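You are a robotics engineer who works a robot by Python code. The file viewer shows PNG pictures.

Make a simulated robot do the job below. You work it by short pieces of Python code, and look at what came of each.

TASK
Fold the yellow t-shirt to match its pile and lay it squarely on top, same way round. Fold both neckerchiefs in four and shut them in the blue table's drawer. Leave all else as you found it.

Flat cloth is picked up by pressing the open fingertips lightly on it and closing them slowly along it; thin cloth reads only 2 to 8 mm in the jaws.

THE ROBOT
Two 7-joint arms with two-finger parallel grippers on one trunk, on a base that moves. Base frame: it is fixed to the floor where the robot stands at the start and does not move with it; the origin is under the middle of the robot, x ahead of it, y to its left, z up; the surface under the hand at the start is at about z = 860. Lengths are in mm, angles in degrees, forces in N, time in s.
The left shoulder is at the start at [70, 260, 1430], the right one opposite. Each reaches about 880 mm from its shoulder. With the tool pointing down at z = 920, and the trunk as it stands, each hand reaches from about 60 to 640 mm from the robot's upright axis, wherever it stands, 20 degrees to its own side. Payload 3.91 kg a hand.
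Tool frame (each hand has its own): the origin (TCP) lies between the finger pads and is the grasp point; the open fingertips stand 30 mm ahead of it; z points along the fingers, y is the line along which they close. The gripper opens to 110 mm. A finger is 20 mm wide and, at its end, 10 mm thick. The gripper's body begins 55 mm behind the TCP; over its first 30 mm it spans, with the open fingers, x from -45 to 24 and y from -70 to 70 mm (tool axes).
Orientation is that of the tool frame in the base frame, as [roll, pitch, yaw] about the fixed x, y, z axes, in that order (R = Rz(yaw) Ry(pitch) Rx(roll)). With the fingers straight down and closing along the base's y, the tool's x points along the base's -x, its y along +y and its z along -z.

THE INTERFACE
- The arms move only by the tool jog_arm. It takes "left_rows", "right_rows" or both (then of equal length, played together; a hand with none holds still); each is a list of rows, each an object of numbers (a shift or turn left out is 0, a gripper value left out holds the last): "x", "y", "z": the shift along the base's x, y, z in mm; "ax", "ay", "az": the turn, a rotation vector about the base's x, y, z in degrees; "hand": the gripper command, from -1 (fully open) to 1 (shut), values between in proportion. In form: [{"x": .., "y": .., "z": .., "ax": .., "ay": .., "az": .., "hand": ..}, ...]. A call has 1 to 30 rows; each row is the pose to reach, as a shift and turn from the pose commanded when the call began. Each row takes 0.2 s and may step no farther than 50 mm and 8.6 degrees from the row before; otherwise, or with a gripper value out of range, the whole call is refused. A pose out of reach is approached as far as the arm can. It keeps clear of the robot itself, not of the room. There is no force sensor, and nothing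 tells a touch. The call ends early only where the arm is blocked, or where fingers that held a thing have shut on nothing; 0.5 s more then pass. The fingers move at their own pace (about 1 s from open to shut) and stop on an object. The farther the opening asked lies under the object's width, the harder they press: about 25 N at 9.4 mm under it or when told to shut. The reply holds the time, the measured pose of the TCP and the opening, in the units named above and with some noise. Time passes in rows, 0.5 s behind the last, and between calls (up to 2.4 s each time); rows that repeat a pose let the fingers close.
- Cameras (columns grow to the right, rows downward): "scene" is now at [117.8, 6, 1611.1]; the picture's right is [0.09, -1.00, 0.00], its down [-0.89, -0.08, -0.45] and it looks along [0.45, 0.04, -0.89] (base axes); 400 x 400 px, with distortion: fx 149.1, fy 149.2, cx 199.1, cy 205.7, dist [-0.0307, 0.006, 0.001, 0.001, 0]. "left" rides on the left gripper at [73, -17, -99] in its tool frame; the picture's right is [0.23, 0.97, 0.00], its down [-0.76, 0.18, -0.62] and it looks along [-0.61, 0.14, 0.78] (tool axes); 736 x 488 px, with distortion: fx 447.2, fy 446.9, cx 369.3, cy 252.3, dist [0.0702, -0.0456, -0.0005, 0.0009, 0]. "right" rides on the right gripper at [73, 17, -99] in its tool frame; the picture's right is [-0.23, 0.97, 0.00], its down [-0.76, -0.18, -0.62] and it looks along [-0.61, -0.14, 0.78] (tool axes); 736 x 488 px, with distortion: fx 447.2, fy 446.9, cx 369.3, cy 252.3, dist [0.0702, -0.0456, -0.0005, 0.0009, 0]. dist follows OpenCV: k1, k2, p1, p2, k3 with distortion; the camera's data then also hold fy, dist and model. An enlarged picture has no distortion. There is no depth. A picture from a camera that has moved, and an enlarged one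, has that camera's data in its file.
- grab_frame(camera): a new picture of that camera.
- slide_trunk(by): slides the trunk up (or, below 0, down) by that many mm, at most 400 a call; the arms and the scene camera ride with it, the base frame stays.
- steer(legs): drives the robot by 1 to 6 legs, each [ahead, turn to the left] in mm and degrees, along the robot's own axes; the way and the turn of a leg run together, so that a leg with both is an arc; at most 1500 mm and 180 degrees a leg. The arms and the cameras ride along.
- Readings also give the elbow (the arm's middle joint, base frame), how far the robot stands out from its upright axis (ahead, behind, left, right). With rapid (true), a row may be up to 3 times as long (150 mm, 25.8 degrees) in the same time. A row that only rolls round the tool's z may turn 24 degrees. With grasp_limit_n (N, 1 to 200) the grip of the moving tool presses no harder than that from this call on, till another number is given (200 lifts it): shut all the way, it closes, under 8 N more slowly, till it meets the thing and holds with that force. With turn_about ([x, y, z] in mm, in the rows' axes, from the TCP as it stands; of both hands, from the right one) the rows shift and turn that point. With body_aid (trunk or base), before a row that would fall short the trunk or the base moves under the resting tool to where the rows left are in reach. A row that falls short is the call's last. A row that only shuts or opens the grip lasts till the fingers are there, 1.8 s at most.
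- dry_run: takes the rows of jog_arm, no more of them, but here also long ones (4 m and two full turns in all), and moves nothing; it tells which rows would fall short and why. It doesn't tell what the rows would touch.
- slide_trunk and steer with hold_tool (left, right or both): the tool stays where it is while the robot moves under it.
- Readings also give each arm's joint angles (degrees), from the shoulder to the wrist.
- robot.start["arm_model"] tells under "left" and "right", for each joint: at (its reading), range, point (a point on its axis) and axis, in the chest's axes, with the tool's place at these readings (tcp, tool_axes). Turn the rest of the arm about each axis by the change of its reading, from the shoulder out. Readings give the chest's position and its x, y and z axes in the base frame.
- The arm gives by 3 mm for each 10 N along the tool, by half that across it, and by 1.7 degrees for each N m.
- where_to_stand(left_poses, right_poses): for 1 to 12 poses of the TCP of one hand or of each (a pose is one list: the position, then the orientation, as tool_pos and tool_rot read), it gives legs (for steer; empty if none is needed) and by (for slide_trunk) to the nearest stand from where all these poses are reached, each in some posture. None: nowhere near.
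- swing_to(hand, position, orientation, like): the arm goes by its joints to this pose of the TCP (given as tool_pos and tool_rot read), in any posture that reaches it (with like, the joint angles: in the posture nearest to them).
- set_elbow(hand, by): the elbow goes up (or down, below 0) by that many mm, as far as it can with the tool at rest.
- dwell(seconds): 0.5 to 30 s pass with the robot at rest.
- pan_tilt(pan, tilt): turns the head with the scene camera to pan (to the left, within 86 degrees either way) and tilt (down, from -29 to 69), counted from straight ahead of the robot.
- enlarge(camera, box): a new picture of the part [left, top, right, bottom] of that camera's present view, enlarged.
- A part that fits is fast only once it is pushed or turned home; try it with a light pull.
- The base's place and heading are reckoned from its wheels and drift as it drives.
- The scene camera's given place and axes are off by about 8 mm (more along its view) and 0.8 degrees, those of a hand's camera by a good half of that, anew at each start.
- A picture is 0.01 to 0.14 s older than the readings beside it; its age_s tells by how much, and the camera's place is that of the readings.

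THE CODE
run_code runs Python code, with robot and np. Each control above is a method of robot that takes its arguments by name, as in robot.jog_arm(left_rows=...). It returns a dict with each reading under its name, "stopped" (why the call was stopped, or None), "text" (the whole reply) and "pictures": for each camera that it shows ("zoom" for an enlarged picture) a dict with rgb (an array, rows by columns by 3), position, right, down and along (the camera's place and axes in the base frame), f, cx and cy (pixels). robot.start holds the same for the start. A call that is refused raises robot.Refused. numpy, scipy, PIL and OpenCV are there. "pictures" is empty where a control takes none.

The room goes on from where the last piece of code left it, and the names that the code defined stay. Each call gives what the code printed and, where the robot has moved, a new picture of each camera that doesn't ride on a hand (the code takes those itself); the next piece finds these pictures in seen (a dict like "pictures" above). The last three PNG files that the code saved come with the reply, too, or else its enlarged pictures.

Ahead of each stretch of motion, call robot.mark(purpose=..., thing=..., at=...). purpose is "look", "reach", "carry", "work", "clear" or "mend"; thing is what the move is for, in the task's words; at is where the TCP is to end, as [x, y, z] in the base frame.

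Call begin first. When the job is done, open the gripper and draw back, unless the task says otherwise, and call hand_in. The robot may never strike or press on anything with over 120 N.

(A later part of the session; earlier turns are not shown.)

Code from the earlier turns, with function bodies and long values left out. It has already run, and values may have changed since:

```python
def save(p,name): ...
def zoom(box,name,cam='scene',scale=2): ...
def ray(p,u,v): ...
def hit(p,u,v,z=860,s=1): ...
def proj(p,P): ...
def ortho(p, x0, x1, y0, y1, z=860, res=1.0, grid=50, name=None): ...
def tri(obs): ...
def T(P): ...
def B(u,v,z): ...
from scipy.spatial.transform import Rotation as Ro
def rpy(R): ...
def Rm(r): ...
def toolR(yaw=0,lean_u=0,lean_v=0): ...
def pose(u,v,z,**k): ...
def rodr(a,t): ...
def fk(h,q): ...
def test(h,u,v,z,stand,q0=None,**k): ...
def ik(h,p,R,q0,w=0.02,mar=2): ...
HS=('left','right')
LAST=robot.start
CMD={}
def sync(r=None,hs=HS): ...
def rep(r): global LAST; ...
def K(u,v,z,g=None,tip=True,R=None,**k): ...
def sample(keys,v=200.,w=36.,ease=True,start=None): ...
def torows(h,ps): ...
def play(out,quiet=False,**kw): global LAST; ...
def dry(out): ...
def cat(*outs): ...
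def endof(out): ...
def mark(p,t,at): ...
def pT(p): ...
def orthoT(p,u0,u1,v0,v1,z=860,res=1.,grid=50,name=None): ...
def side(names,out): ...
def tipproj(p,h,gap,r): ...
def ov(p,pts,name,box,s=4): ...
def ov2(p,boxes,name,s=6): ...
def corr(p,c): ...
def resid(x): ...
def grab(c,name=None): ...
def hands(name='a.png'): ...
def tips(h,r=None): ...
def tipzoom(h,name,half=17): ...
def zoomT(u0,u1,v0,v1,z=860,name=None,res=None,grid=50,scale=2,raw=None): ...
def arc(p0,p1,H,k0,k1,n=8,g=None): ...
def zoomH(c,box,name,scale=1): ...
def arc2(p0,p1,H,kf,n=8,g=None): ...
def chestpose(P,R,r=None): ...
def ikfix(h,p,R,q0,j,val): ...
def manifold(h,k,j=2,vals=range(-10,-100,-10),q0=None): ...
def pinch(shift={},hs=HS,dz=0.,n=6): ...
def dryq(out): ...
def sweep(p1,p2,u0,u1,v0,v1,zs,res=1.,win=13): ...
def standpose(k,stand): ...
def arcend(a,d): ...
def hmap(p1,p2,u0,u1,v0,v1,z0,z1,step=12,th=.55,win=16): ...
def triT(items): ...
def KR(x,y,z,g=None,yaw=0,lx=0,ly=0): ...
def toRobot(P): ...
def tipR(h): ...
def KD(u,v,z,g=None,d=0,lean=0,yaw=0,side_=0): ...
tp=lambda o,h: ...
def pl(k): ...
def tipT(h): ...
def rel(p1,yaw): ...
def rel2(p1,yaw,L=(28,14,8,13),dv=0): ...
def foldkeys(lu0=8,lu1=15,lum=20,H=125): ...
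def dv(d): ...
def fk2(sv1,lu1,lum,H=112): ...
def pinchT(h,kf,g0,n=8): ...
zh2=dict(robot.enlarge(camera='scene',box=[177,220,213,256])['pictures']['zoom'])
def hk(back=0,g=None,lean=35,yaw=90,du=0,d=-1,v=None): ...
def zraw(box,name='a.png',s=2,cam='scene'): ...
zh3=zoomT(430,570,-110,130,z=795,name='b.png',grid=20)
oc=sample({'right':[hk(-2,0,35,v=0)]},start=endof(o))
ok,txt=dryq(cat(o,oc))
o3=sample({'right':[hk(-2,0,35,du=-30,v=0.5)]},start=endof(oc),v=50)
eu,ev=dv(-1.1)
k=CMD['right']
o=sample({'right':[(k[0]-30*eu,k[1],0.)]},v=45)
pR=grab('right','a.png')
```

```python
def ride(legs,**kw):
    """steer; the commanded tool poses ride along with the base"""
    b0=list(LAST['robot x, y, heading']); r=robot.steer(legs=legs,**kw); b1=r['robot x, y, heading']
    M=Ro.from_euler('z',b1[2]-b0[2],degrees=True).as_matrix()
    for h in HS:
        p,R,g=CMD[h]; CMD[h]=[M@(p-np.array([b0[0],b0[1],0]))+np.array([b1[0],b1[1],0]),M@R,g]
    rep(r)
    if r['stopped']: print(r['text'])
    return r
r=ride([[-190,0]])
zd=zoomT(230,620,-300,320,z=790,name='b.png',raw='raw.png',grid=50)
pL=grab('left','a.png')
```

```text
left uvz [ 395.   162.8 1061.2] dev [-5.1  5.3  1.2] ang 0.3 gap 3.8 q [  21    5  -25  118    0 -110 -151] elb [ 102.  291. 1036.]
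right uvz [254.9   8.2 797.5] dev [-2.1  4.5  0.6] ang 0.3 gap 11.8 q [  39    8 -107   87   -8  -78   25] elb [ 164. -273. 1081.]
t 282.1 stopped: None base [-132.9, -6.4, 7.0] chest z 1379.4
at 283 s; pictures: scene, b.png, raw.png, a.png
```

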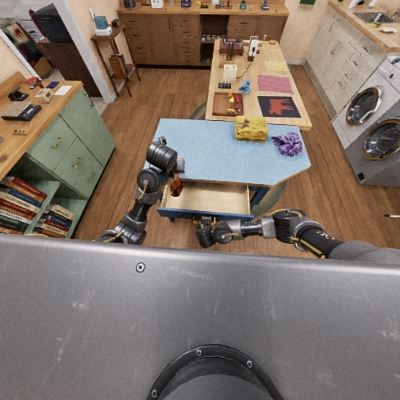

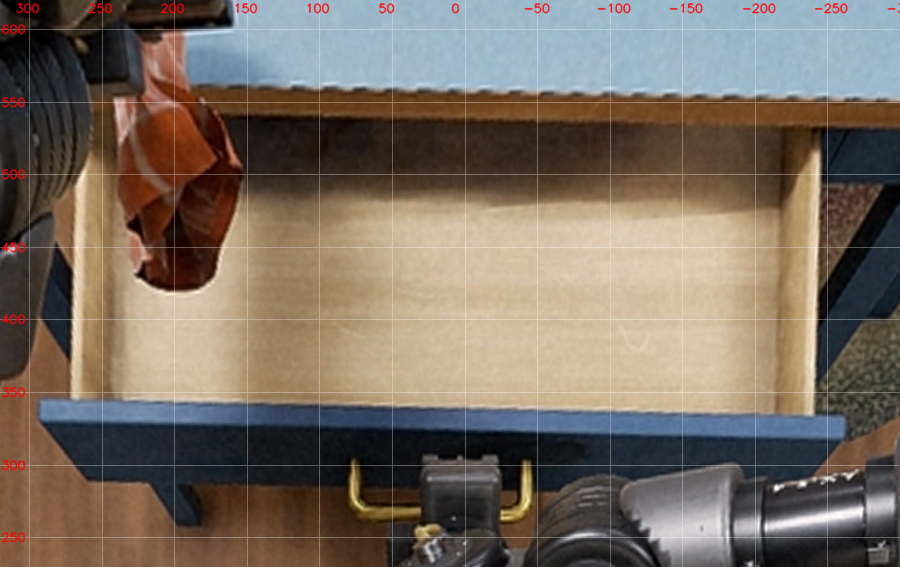

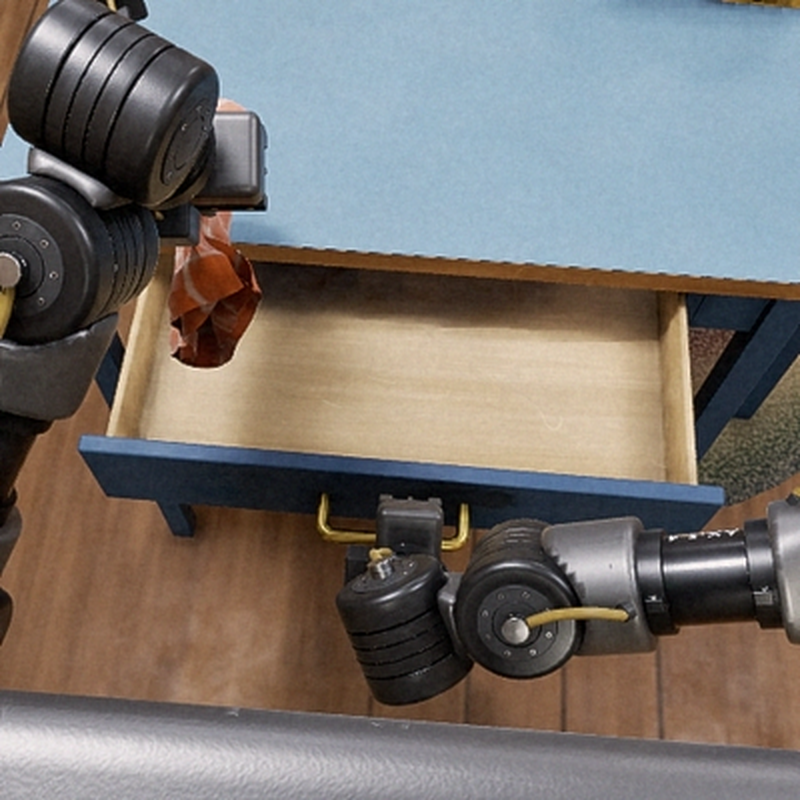

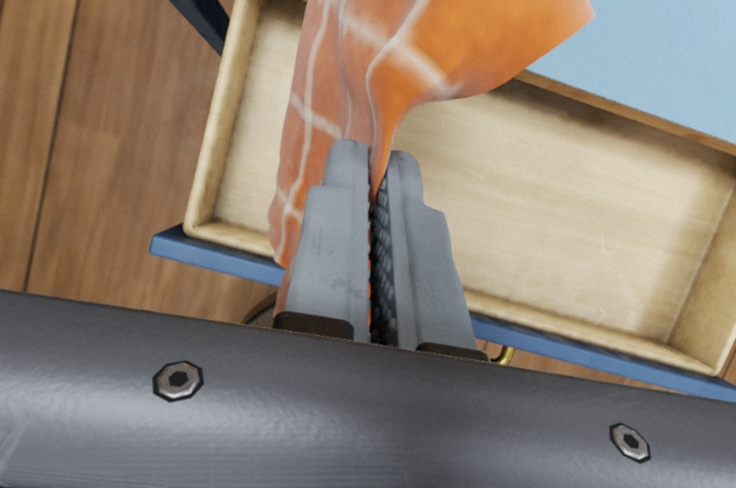

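```python
g=robot.grab_frame(camera='scene'); print({k:v for k,v in g.items() if k not in ('pictures','text')})
orthoT(pL,280,540,-260,300,760,.6,20,'a.png')
orthoT(zd,280,560,-260,300,760,.6,20,'b.png')
print(T(pL['position']),T(zd['position']))
k=CMD['right']
for dl in (0,8,15):
    bar=k[0]+17*k[1][:,2]; Rr=Ro.from_rotvec(ev*np.radians(dl)).as_matrix()@k[1]
    o=sample({'right':[(bar-50*eu-17*Rr[:,2],Rr,0.)]},v=70)
    print(dl,dryq(o), (Rr[:,2]@eu))
```

```text
{'stopped': None, 'taken': ''}
[ 409.2  178.6 1174.3] [ -19.2   22.2 1560.5]
0 (True, 'every row is in reach') 0.573576436351046
8 (True, 'every row is in reach') 0.45399049973954664
15 (True, 'every row is in reach') 0.3420201433256686
at 283 s; pictures: scene, a.png, b.png
```

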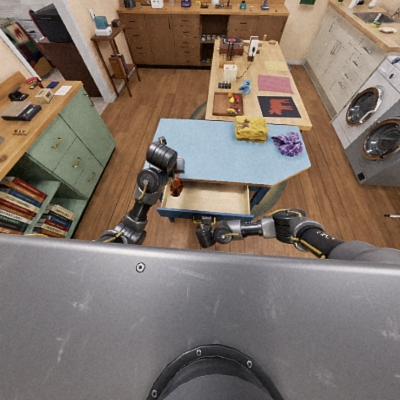

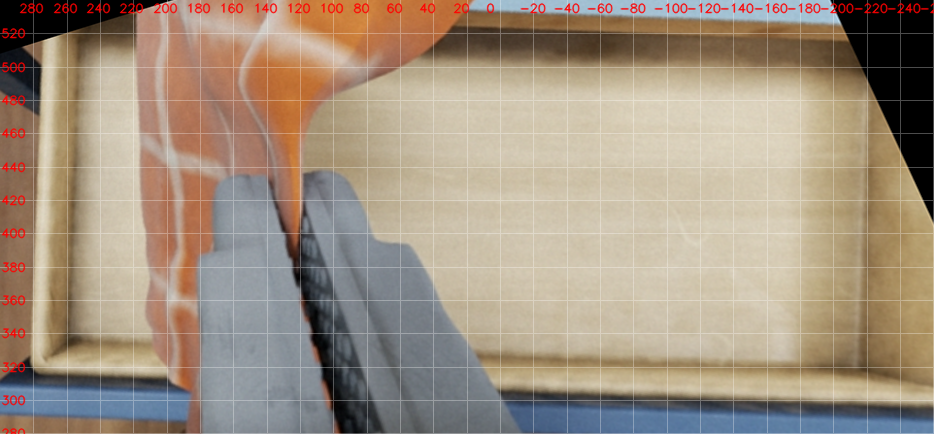

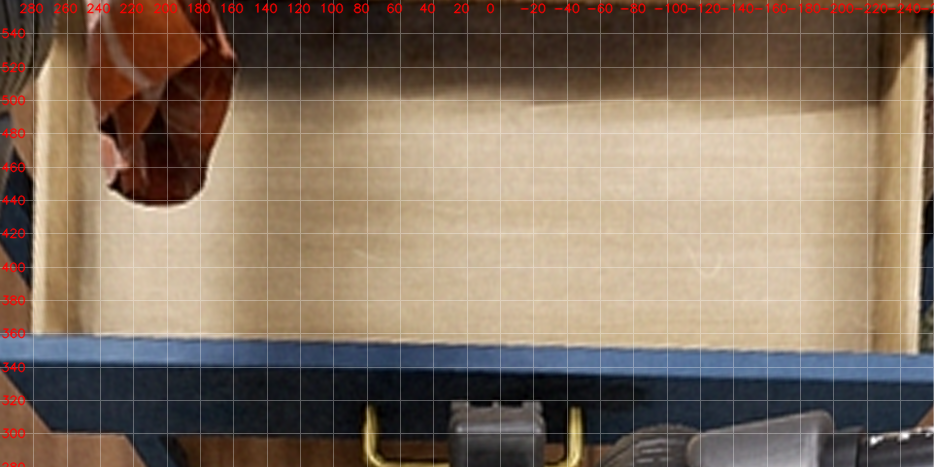

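```python
print(triT([(pL,393,-116,760),(zd,393.5,-125,760)]))
print(triT([(pL,413,-106,760),(zd,411,-114,760)]))
k=CMD['right']; bar=k[0]+17*k[1][:,2]; Rr=Ro.from_rotvec(ev*np.radians(5)).as_matrix()@k[1]
o=sample({'right':[(bar-55*eu-17*Rr[:,2],Rr,0.)]},v=65)
play(o)
zd=zoomT(200,600,-300,320,z=752,name='b.png',grid=20)
pL=grab('left','c.png'); orthoT(pL,220,560,-260,300,752,.6,20,'a.png')
```

```text
(array([ 394.6, -124. ,  752.8]), [np.float64(3.1), np.float64(3.1)])
(array([ 414.3, -114.2,  750.7]), [np.float64(1.9), np.float64(1.9)])
left uvz [ 397.   162.8 1059.9] dev [-3.1  5.3 -0.1] ang 0.3 gap 3.8 q [  21    5  -25  118    0 -110 -151] elb [ 103.  291. 1036.]
right uvz [208.3   9.9 798.7] dev [5.1 5.1 1. ] ang 0.9 gap 11.8 q [  34    9 -104   93  -10  -83   24] elb [ 139. -281. 1064.]
t 284.9 stopped: None base [-132.8, -6.4, 7.0] chest z 1379.4
at 285 s; pictures: scene, b.png, c.png, a.png
```

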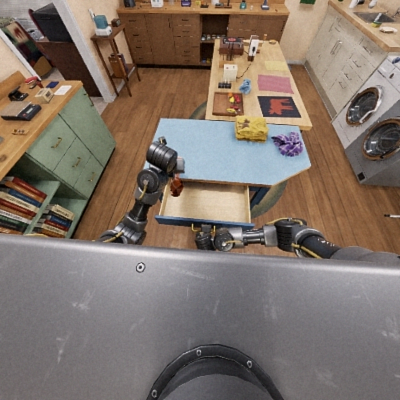

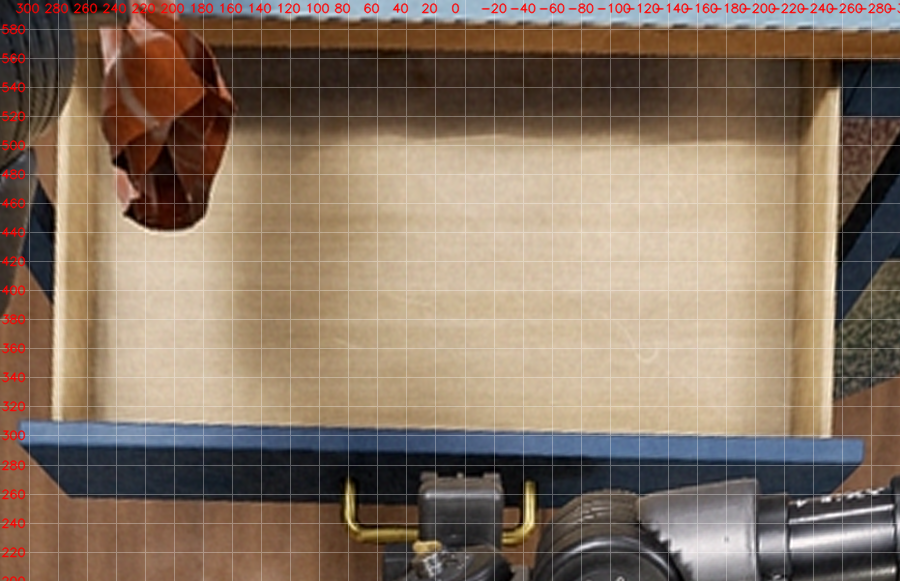

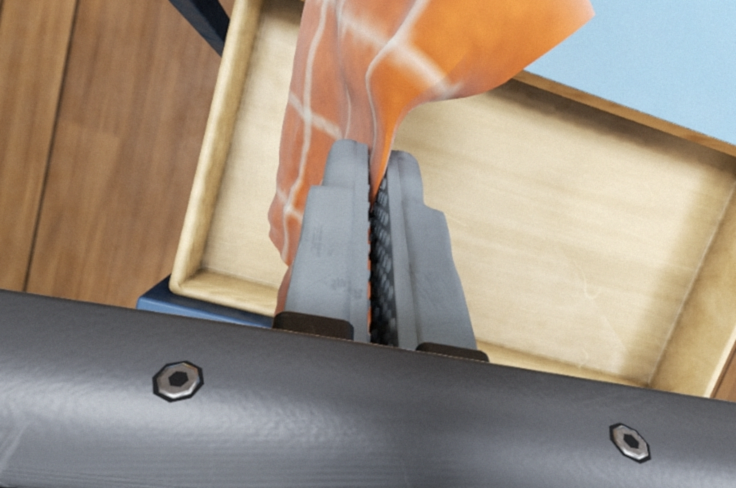

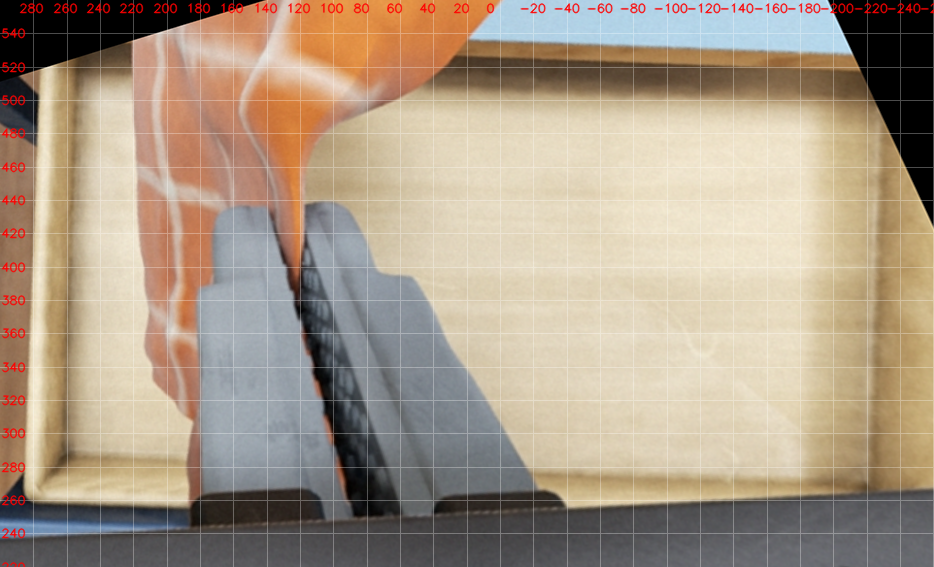

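```python
off=np.array(LAST['left_tool_pos'])-CMD['left'][0]; print(off)
for h in HS: CMD[h][0]=CMD[h][0]+off
def laykeys(sv=18,l0=12,l1_=4):
    return [KD(402,200,960,0,d=-1,lean=l0+6,yaw=-180,side_=0),KD(400,200,905,0,d=-1,lean=l0-2,yaw=-180,side_=3),KD(399,150,868,0,d=-1,lean=l1_+3,yaw=-180,side_=sv*.6),KD(398,102,825,0,d=-1,lean=l1_+1,yaw=-180,side_=sv),KD(397,62,784,0,d=-1,lean=l1_,yaw=-180,side_=sv)]
for a in [(18,12,4),(12,12,4),(18,14,8),(10,14,8),(5,14,10)]:
    ks=laykeys(*a); o=sample({'left':ks},v=[170,130,110,110,90]); ok,txt=dryq(o); print(a,len(o['left']),txt)
    if ok: break
if ok:
    mark('carry','orange neckerchief',ks[-1][0])
    play(o)
    pL=grab('left','a.png')
    zd=zoomT(240,560,-50,290,z=760,name='b.png',grid=20)
```

```text
[-3.8  4.8 -0.1]
(18, 12, 4) 15 every row is in reach
left uvz [393.3  52.5 813.5] dev [-1.5 -0.2  1. ] ang 0.4 gap 3.8 q [  32   -8  -45   52   -8  -89 -130] elb [ 153.  193. 1076.]
right uvz [207.8  10.  798.8] dev [ 7.7 -0.1  1.2] ang 0.9 gap 11.8 q [  34    9 -103   93  -10  -83   24] elb [ 138. -281. 1064.]
t 288.9 stopped: None base [-132.8, -6.4, 7.0] chest z 1379.9
at 289 s; pictures: scene, a.png, b.png
```

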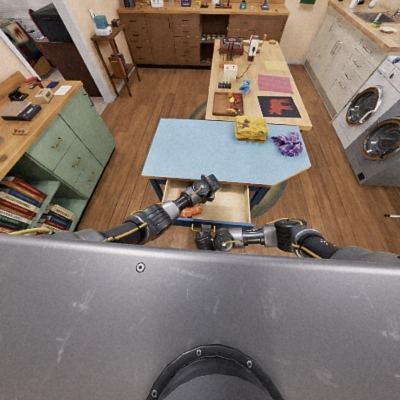

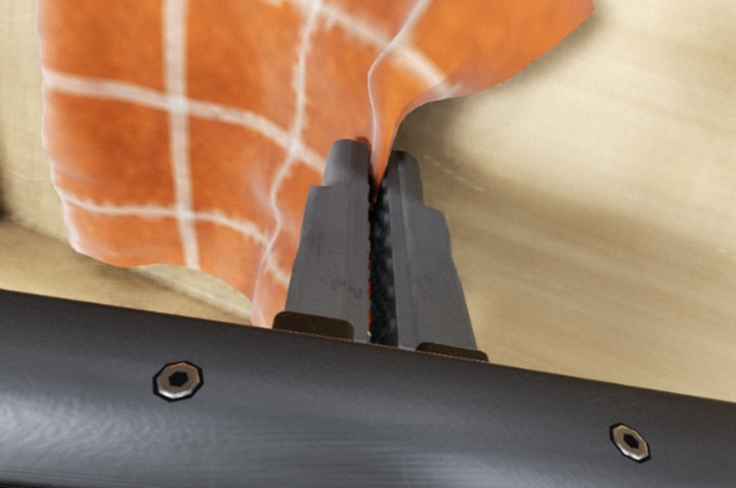

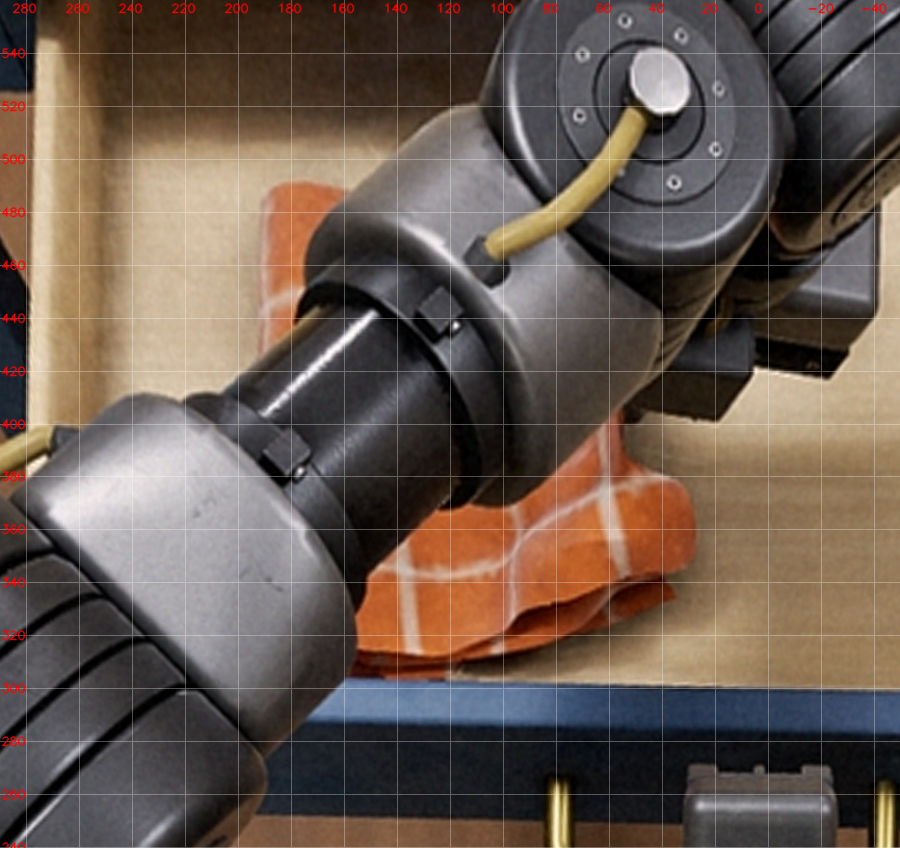

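```python
ks=[KD(397,57,771,0,d=-1,lean=4,yaw=-180,side_=18),KD(397,53,771,18,d=-1,lean=4,yaw=-180,side_=16),KD(397,38,768,18,d=-1,lean=4,yaw=-180,side_=10),KD(397,12,766,18,d=-1,lean=5,yaw=-180,side_=6),KD(397,15,820,20,d=-1,lean=10,yaw=-180,side_=3),KD(405,110,910,26,d=-1,lean=16,yaw=-165,side_=0),KD(405,210,945,30,d=-1,lean=18,yaw=-150,side_=0)]
o=sample({'left':ks},v=[50,15,55,70,150,220,220]); ok,txt=dryq(o); print(len(o['left']),txt)
if ok:
    mark('clear','orange neckerchief',ks[-1][0])
    play(o)
    pL=grab('left','a.png')
    zd=zoomT(240,560,-50,290,z=760,name='b.png',grid=20)
```

```text
14 every row is in reach
left uvz [394.6 209.9 974.5] dev [-1.2 -0.3  1. ] ang 0.2 gap 29.8 q [  14   -1   -8  108   -6 -104 -137] elb [  60.  262. 1020.]
right uvz [207.7  10.  798.8] dev [ 7.6 -0.1  1.2] ang 0.8 gap 11.8 q [  34    9 -103   93  -10  -83   24] elb [ 138. -281. 1063.]
t 292.3 stopped: None base [-132.8, -6.4, 7.0] chest z 1379.6
at 292 s; pictures: scene, a.png, b.png
```

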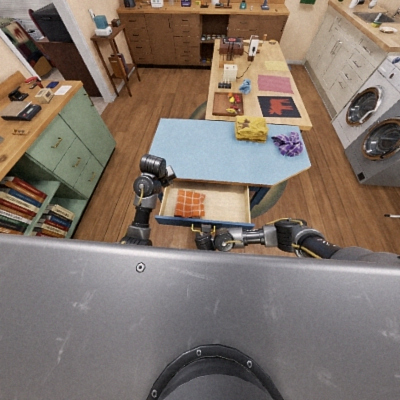

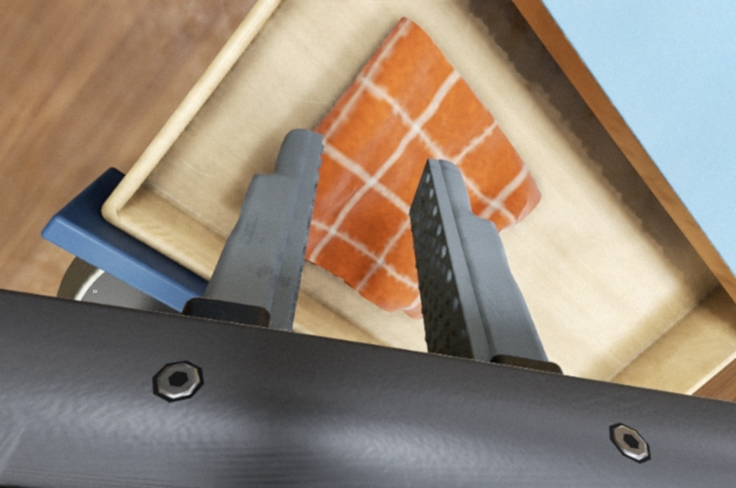

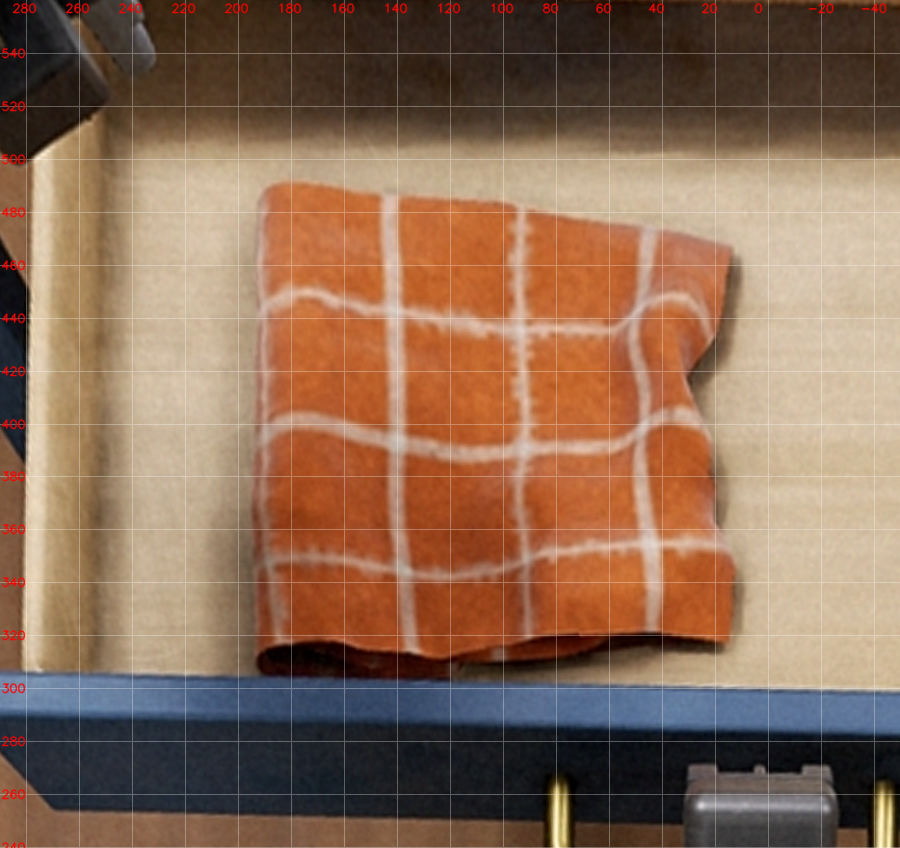

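```python
zl=zraw([300,10,580,330],'a.png',1.5,'left')
pR=grab('right','b.png')
z=zraw([170,186,210,222],'c.png',2.2)
```

```text
at 292 s; pictures: a.png, b.png, c.png
```

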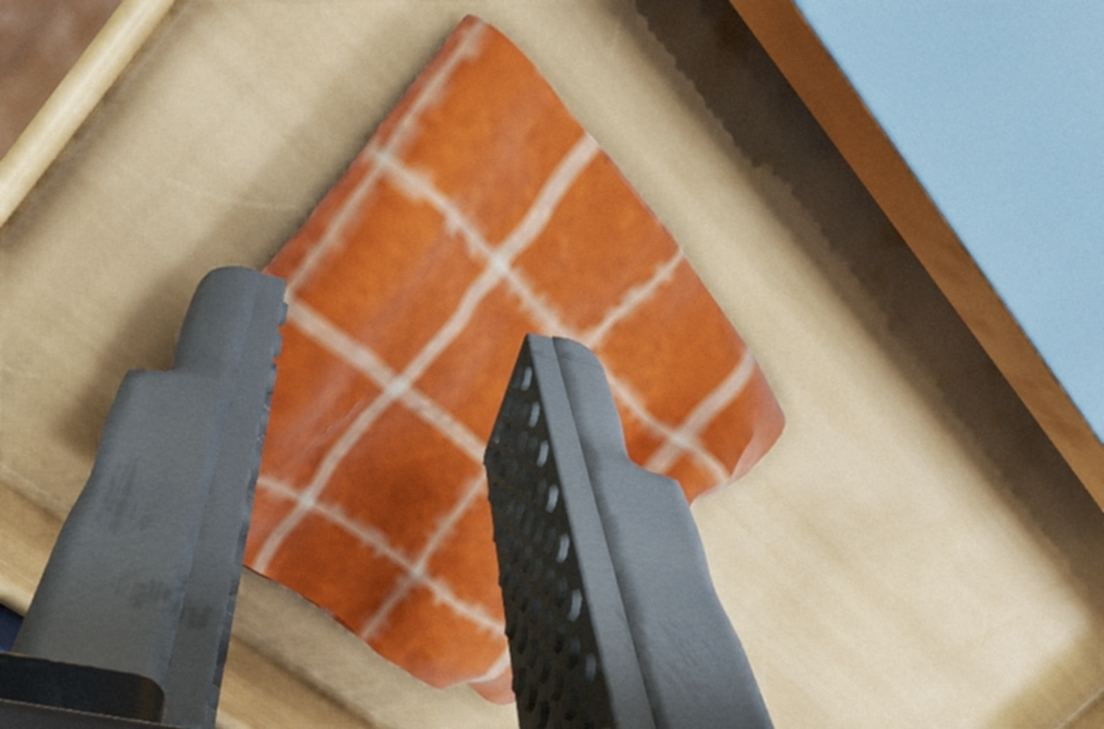

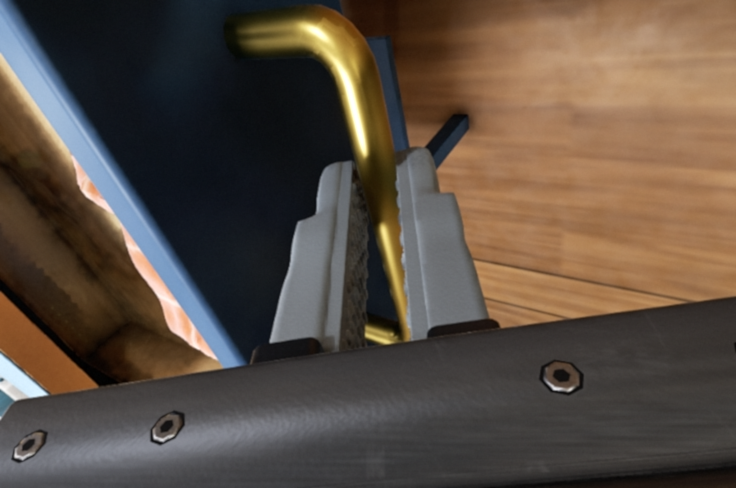

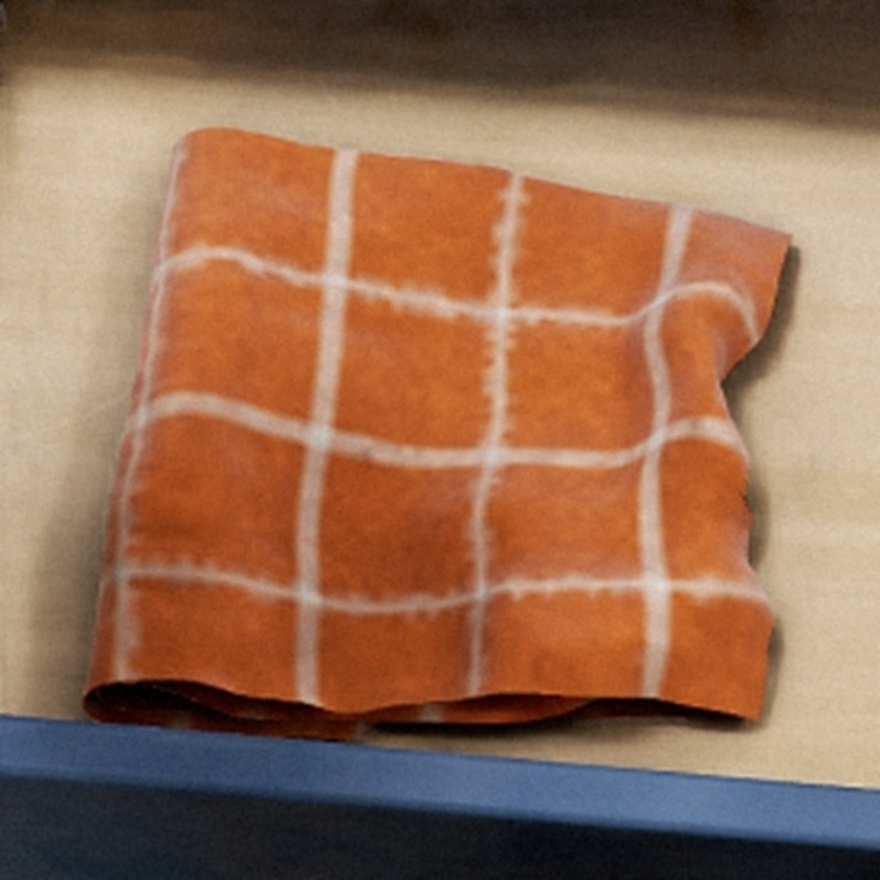

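```python
ks=[KD(400,182,860,44,d=-1,lean=8,yaw=-174,side_=-3),KD(398,178,795,44,d=-1,lean=2,yaw=-180,side_=-4),KD(398,178,752,44,d=-1,lean=1,yaw=-180,side_=-4)]
o=sample({'left':ks},v=[200,150,55]); ok,txt=dryq(o); print(len(o['left']),txt)
if ok:
    mark('mend','orange neckerchief',ks[-1][0])
    play(o)
    pL=grab('left','a.png')
```

```text
11 every row is in reach
left uvz [396.7 179.9 783.1] dev [-0.8 -0.2  1.2] ang 0.3 gap 43.8 q [  20   -2   -4   64  -26  -82 -149] elb [ 101.  256. 1036.]
right uvz [207.6   9.9 798.8] dev [ 7.5 -0.2  1.2] ang 0.8 gap 11.8 q [  34    9 -103   93  -10  -83   24] elb [ 138. -281. 1063.]
t 294.7 stopped: None base [-132.8, -6.4, 7.0] chest z 1379.4
at 295 s; pictures: scene, a.png
```

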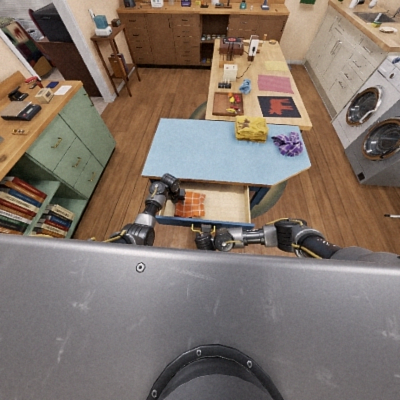

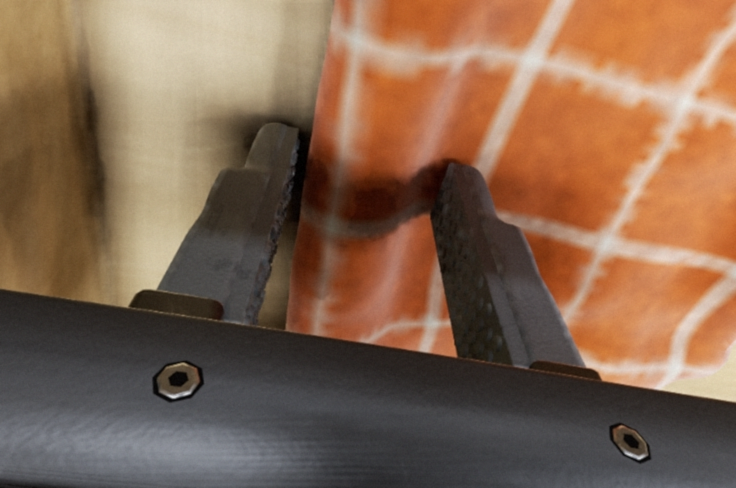

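```python
o=pinchT('left',lambda f:KD(398,178-14*f,750.5-1.0*f,0,d=-1,lean=1,yaw=-180,side_=-4-4*f),44)
play(o)
pL=grab('left','a.png')
zd=zoomT(240,560,-50,290,z=760,name='b.png',grid=20)
```

```text
left uvz [396.4 167.8 780.6] dev [-1.2 -0.4  1.4] ang 0.5 gap 3.5 q [  20   -4   -1   62  -28  -80 -150] elb [ 101.  247. 1037.]
right uvz [207.5   9.9 798.8] dev [ 7.4 -0.1  1.2] ang 0.8 gap 11.8 q [  34    9 -103   93  -10  -83   24] elb [ 138. -282. 1063.]
t 296.7 stopped: None base [-132.8, -6.4, 7.0] chest z 1379.4
at 297 s; pictures: scene, a.png, b.png
```

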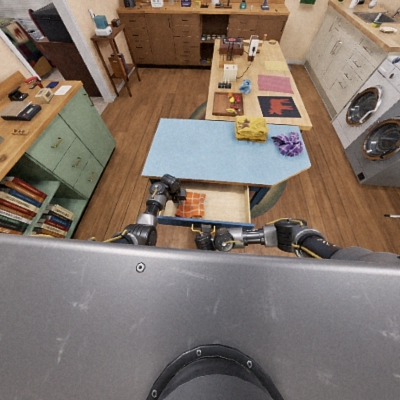

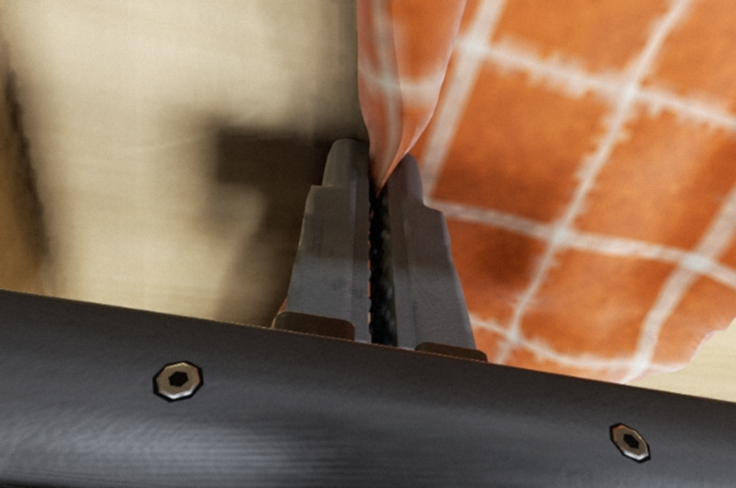

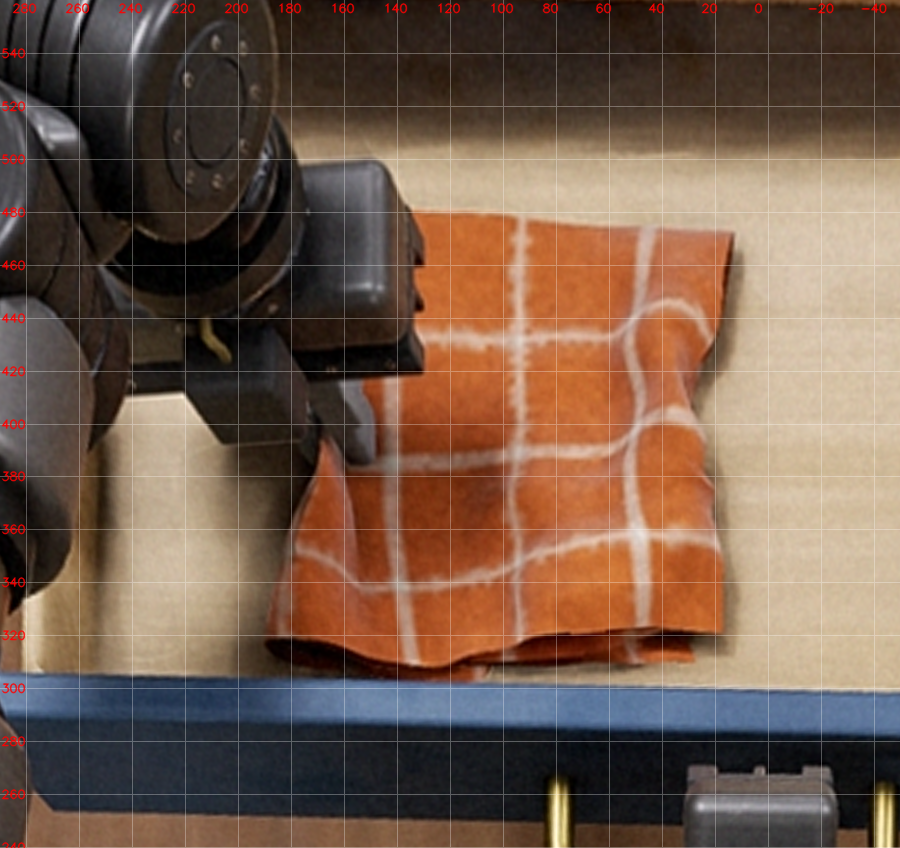

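```python
for lean in (2,6,10,14):
    ks=[KD(399,155,800,0,d=-1,lean=1,yaw=-180,side_=-8),KD(400,105,875,0,d=-1,lean=lean*.6,yaw=-180,side_=-5),KD(400,0,925,0,d=-1,lean=lean,yaw=-180,side_=0)]
    o=sample({'left':ks},v=[90,130,140]); ok,txt=dryq(o); print(lean,len(o['left']),txt)
    if ok: break
if ok:
    play(o)
    pL=grab('left','a.png'); pR=grab('right','b.png')
    zd=zoomT(300,640,-150,190,z=760,raw='raw.png')
```

```text
2 12 every row is in reach
left uvz [398.2  -0.9 956.4] dev [-0.7 -0.9  1.4] ang 0.4 gap 3.5 q [  77   -5 -102   64  -74   -9  -20] elb [ 302.  205. 1288.]
right uvz [207.2   9.9 798.8] dev [ 7.1 -0.1  1.2] ang 0.8 gap 11.8 q [  34    9 -103   93  -10  -83   24] elb [ 137. -280. 1062.]
t 301.9 stopped: None base [-132.8, -6.4, 7.0] chest z 1378.8
at 303 s; pictures: scene, a.png, b.png, raw.png
```

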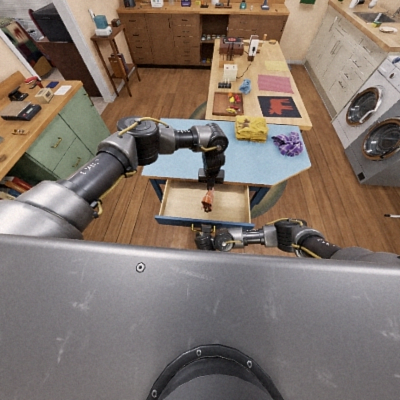

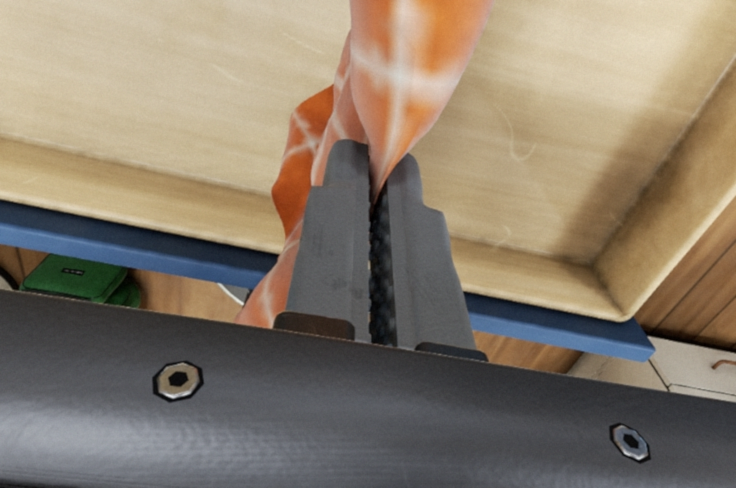

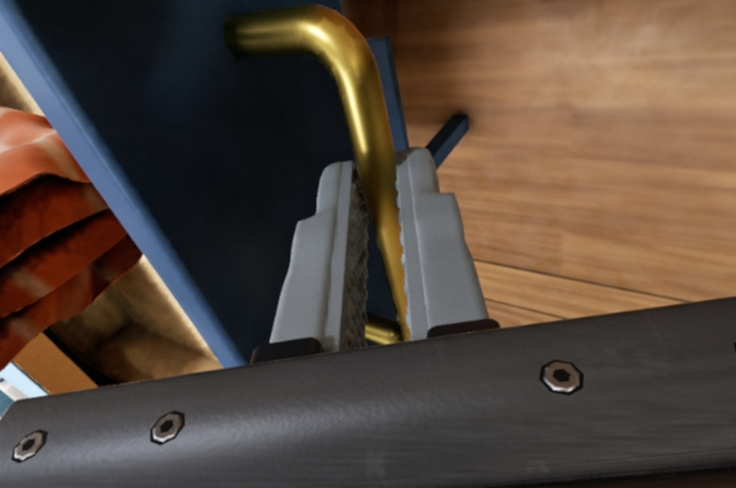

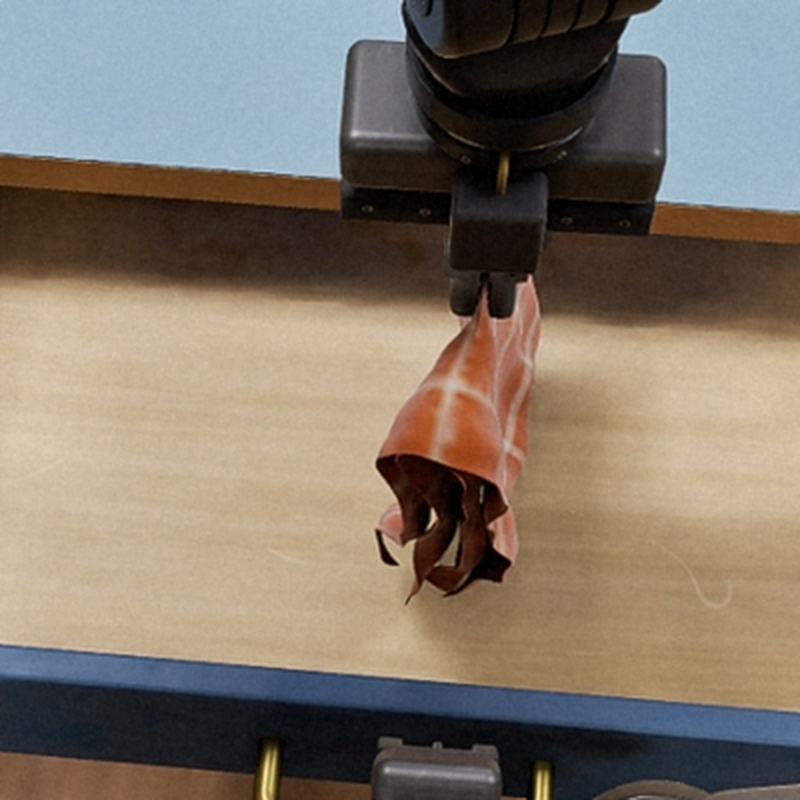

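```python
z=zraw([194,188,222,216],'a.png',2.2)
zl=zraw([230,40,450,330],'b.png',1.5,'left')
```

```text
at 303 s; pictures: a.png, b.png
```

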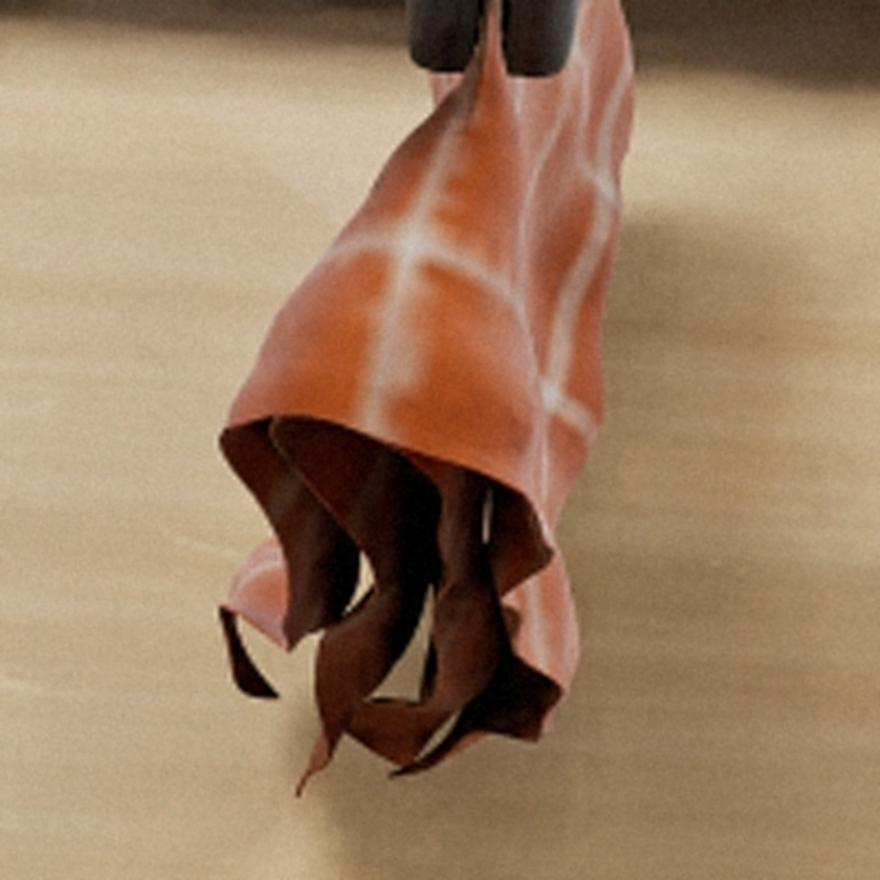

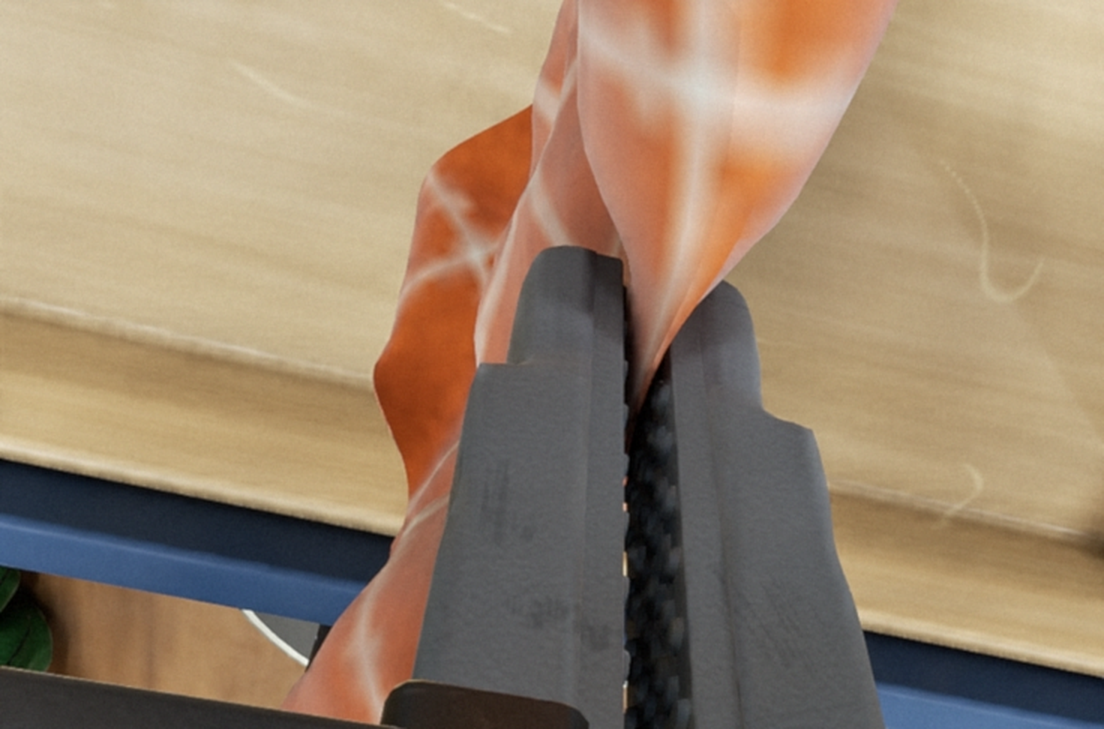

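```python
for sv,lean in [(18,2),(12,4),(8,6)]:
    ks=[KD(402,120,925,0,d=-1,lean=lean+2,yaw=-180),KD(402,195,912,0,d=-1,lean=lean+2,yaw=-180),KD(402,182,888,0,d=-1,lean=lean+1,yaw=-180,side_=2),KD(402,135,862,0,d=-1,lean=lean,yaw=-180,side_=sv*.5),KD(402,88,830,0,d=-1,lean=lean,yaw=-180,side_=sv*.8),KD(402,48,793,0,d=-1,lean=lean,yaw=-180,side_=sv),KD(402,26,770,0,d=-1,lean=lean,yaw=-180,side_=sv)]
    o=sample({'left':ks},v=[150,120,70,100,110,100,70]); ok,txt=dryq(o); print(sv,lean,len(o['left']),txt)
    if ok: break
if ok:
    mark('mend','orange neckerchief',ks[-1][0])
    play(o)
    pL=grab('left','a.png')
    zd=zoomT(240,560,-50,290,z=760,name='b.png',grid=20)
```

```text
18 2 21 left hand would fall short: row 18, 21 (row 18: the arm would meet the robot's body; short by 15.0 mm and 1.0 degrees; the last pose is in reach with the trunk moved by -100.0 mm; with body_aid the robot looks for a place from which the rows are in reach)
12 4 21 left hand would fall short: row 20 (row 20: the arm would meet the robot's body; short by 13.0 mm and 0.0 degrees; another posture of the arm reaches the last pose; with body_aid the robot looks for a place from which the rows are in reach)
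8 6 21 every row is in reach
left uvz [397.3  21.3 801. ] dev [-1.5 -0.6  1.5] ang 0.3 gap 3.5 q [  61  -17 -118   30  -60   -9  -36] elb [ 239.  132. 1193.]
right uvz [207.   10.  798.9] dev [ 6.9 -0.1  1.3] ang 0.8 gap 11.8 q [  34    9 -103   93  -10  -83   24] elb [ 137. -281. 1062.]
t 307.4 stopped: None base [-132.8, -6.4, 7.0] chest z 1378.9
at 307 s; pictures: scene, a.png, b.png
```

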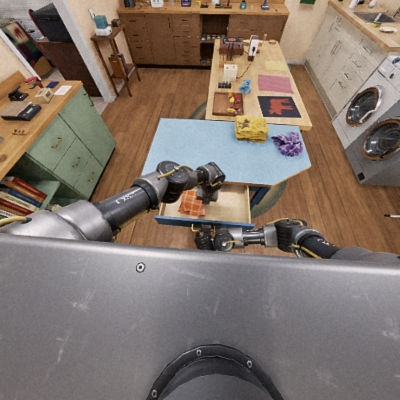

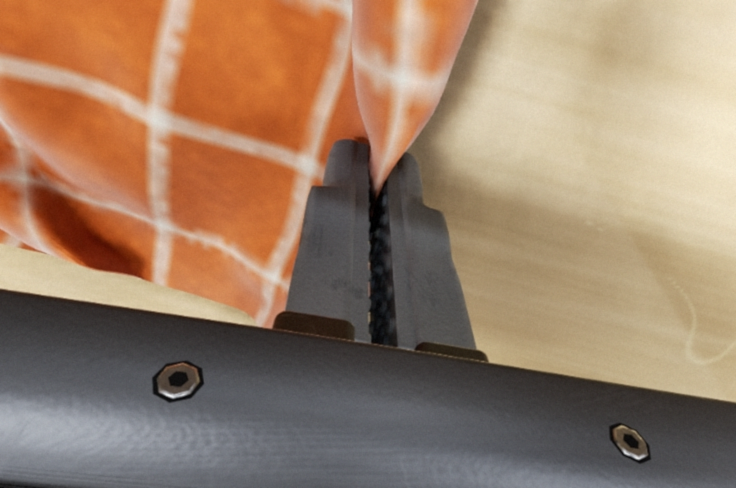

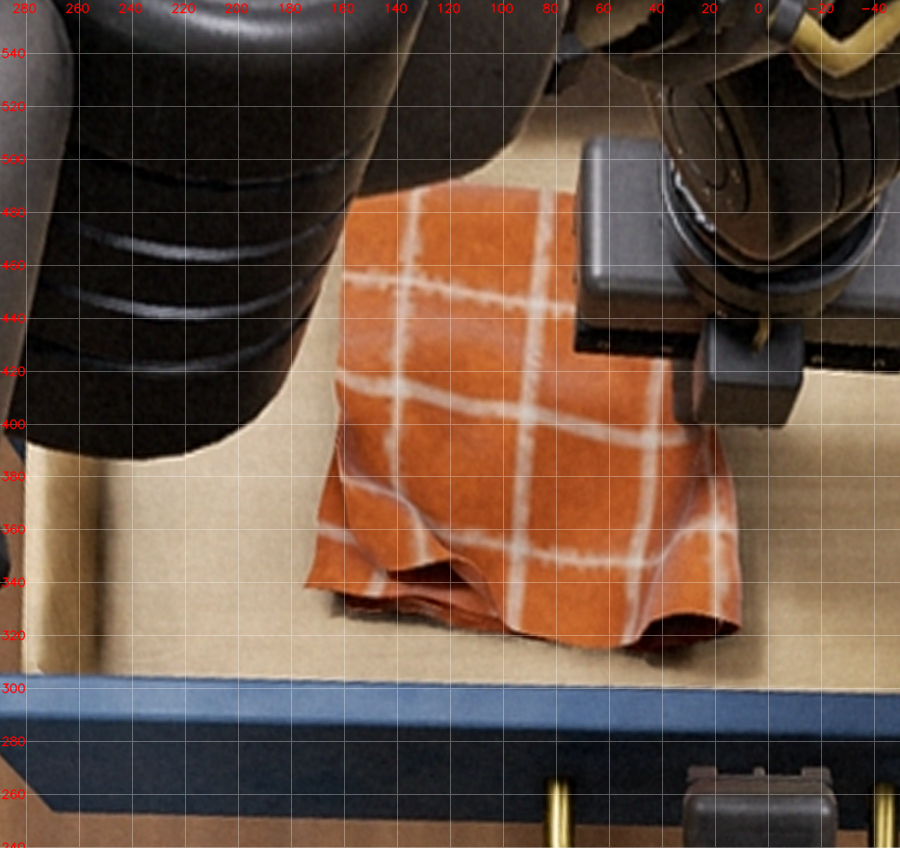

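```python
for dvv in (0,8,14):
    ks=[KD(401,24,769,20,d=-1,lean=6,yaw=-180,side_=7),KD(401,12+dvv/2,768,24,d=-1,lean=8,yaw=-180,side_=3),KD(401,-8+dvv,766,24,d=-1,lean=10,yaw=-180,side_=0),KD(401,-4+dvv,820,26,d=-1,lean=12,yaw=-180,side_=0),KD(405,100,915,28,d=-1,lean=16,yaw=-165,side_=0),KD(405,215,960,30,d=-1,lean=18,yaw=-140,side_=0)]
    o=sample({'left':ks},v=[15,50,70,150,220,220]); ok,txt=dryq(o); print(len(o['left']),txt)
    if ok: break
if ok:
    mark('clear','orange neckerchief',ks[-1][0])
    play(o)
    pL=grab('left','a.png')
    zd=zoomT(240,560,-50,290,z=760,name='b.png',grid=20)
```

```text
14 every row is in reach
left uvz [395.  214.5 989.9] dev [-0.7 -0.6  1.4] ang 0.4 gap 30.1 q [ 78  32 -99 106 -71 -32  21] elb [ 272.  442. 1302.]
right uvz [206.9   9.9 798.9] dev [ 6.8 -0.2  1.3] ang 0.8 gap 11.8 q [  34    9 -103   93  -10  -83   24] elb [ 137. -281. 1063.]
t 310.7 stopped: None base [-132.8, -6.4, 7.0] chest z 1379.3
at 311 s; pictures: scene, a.png, b.png
```

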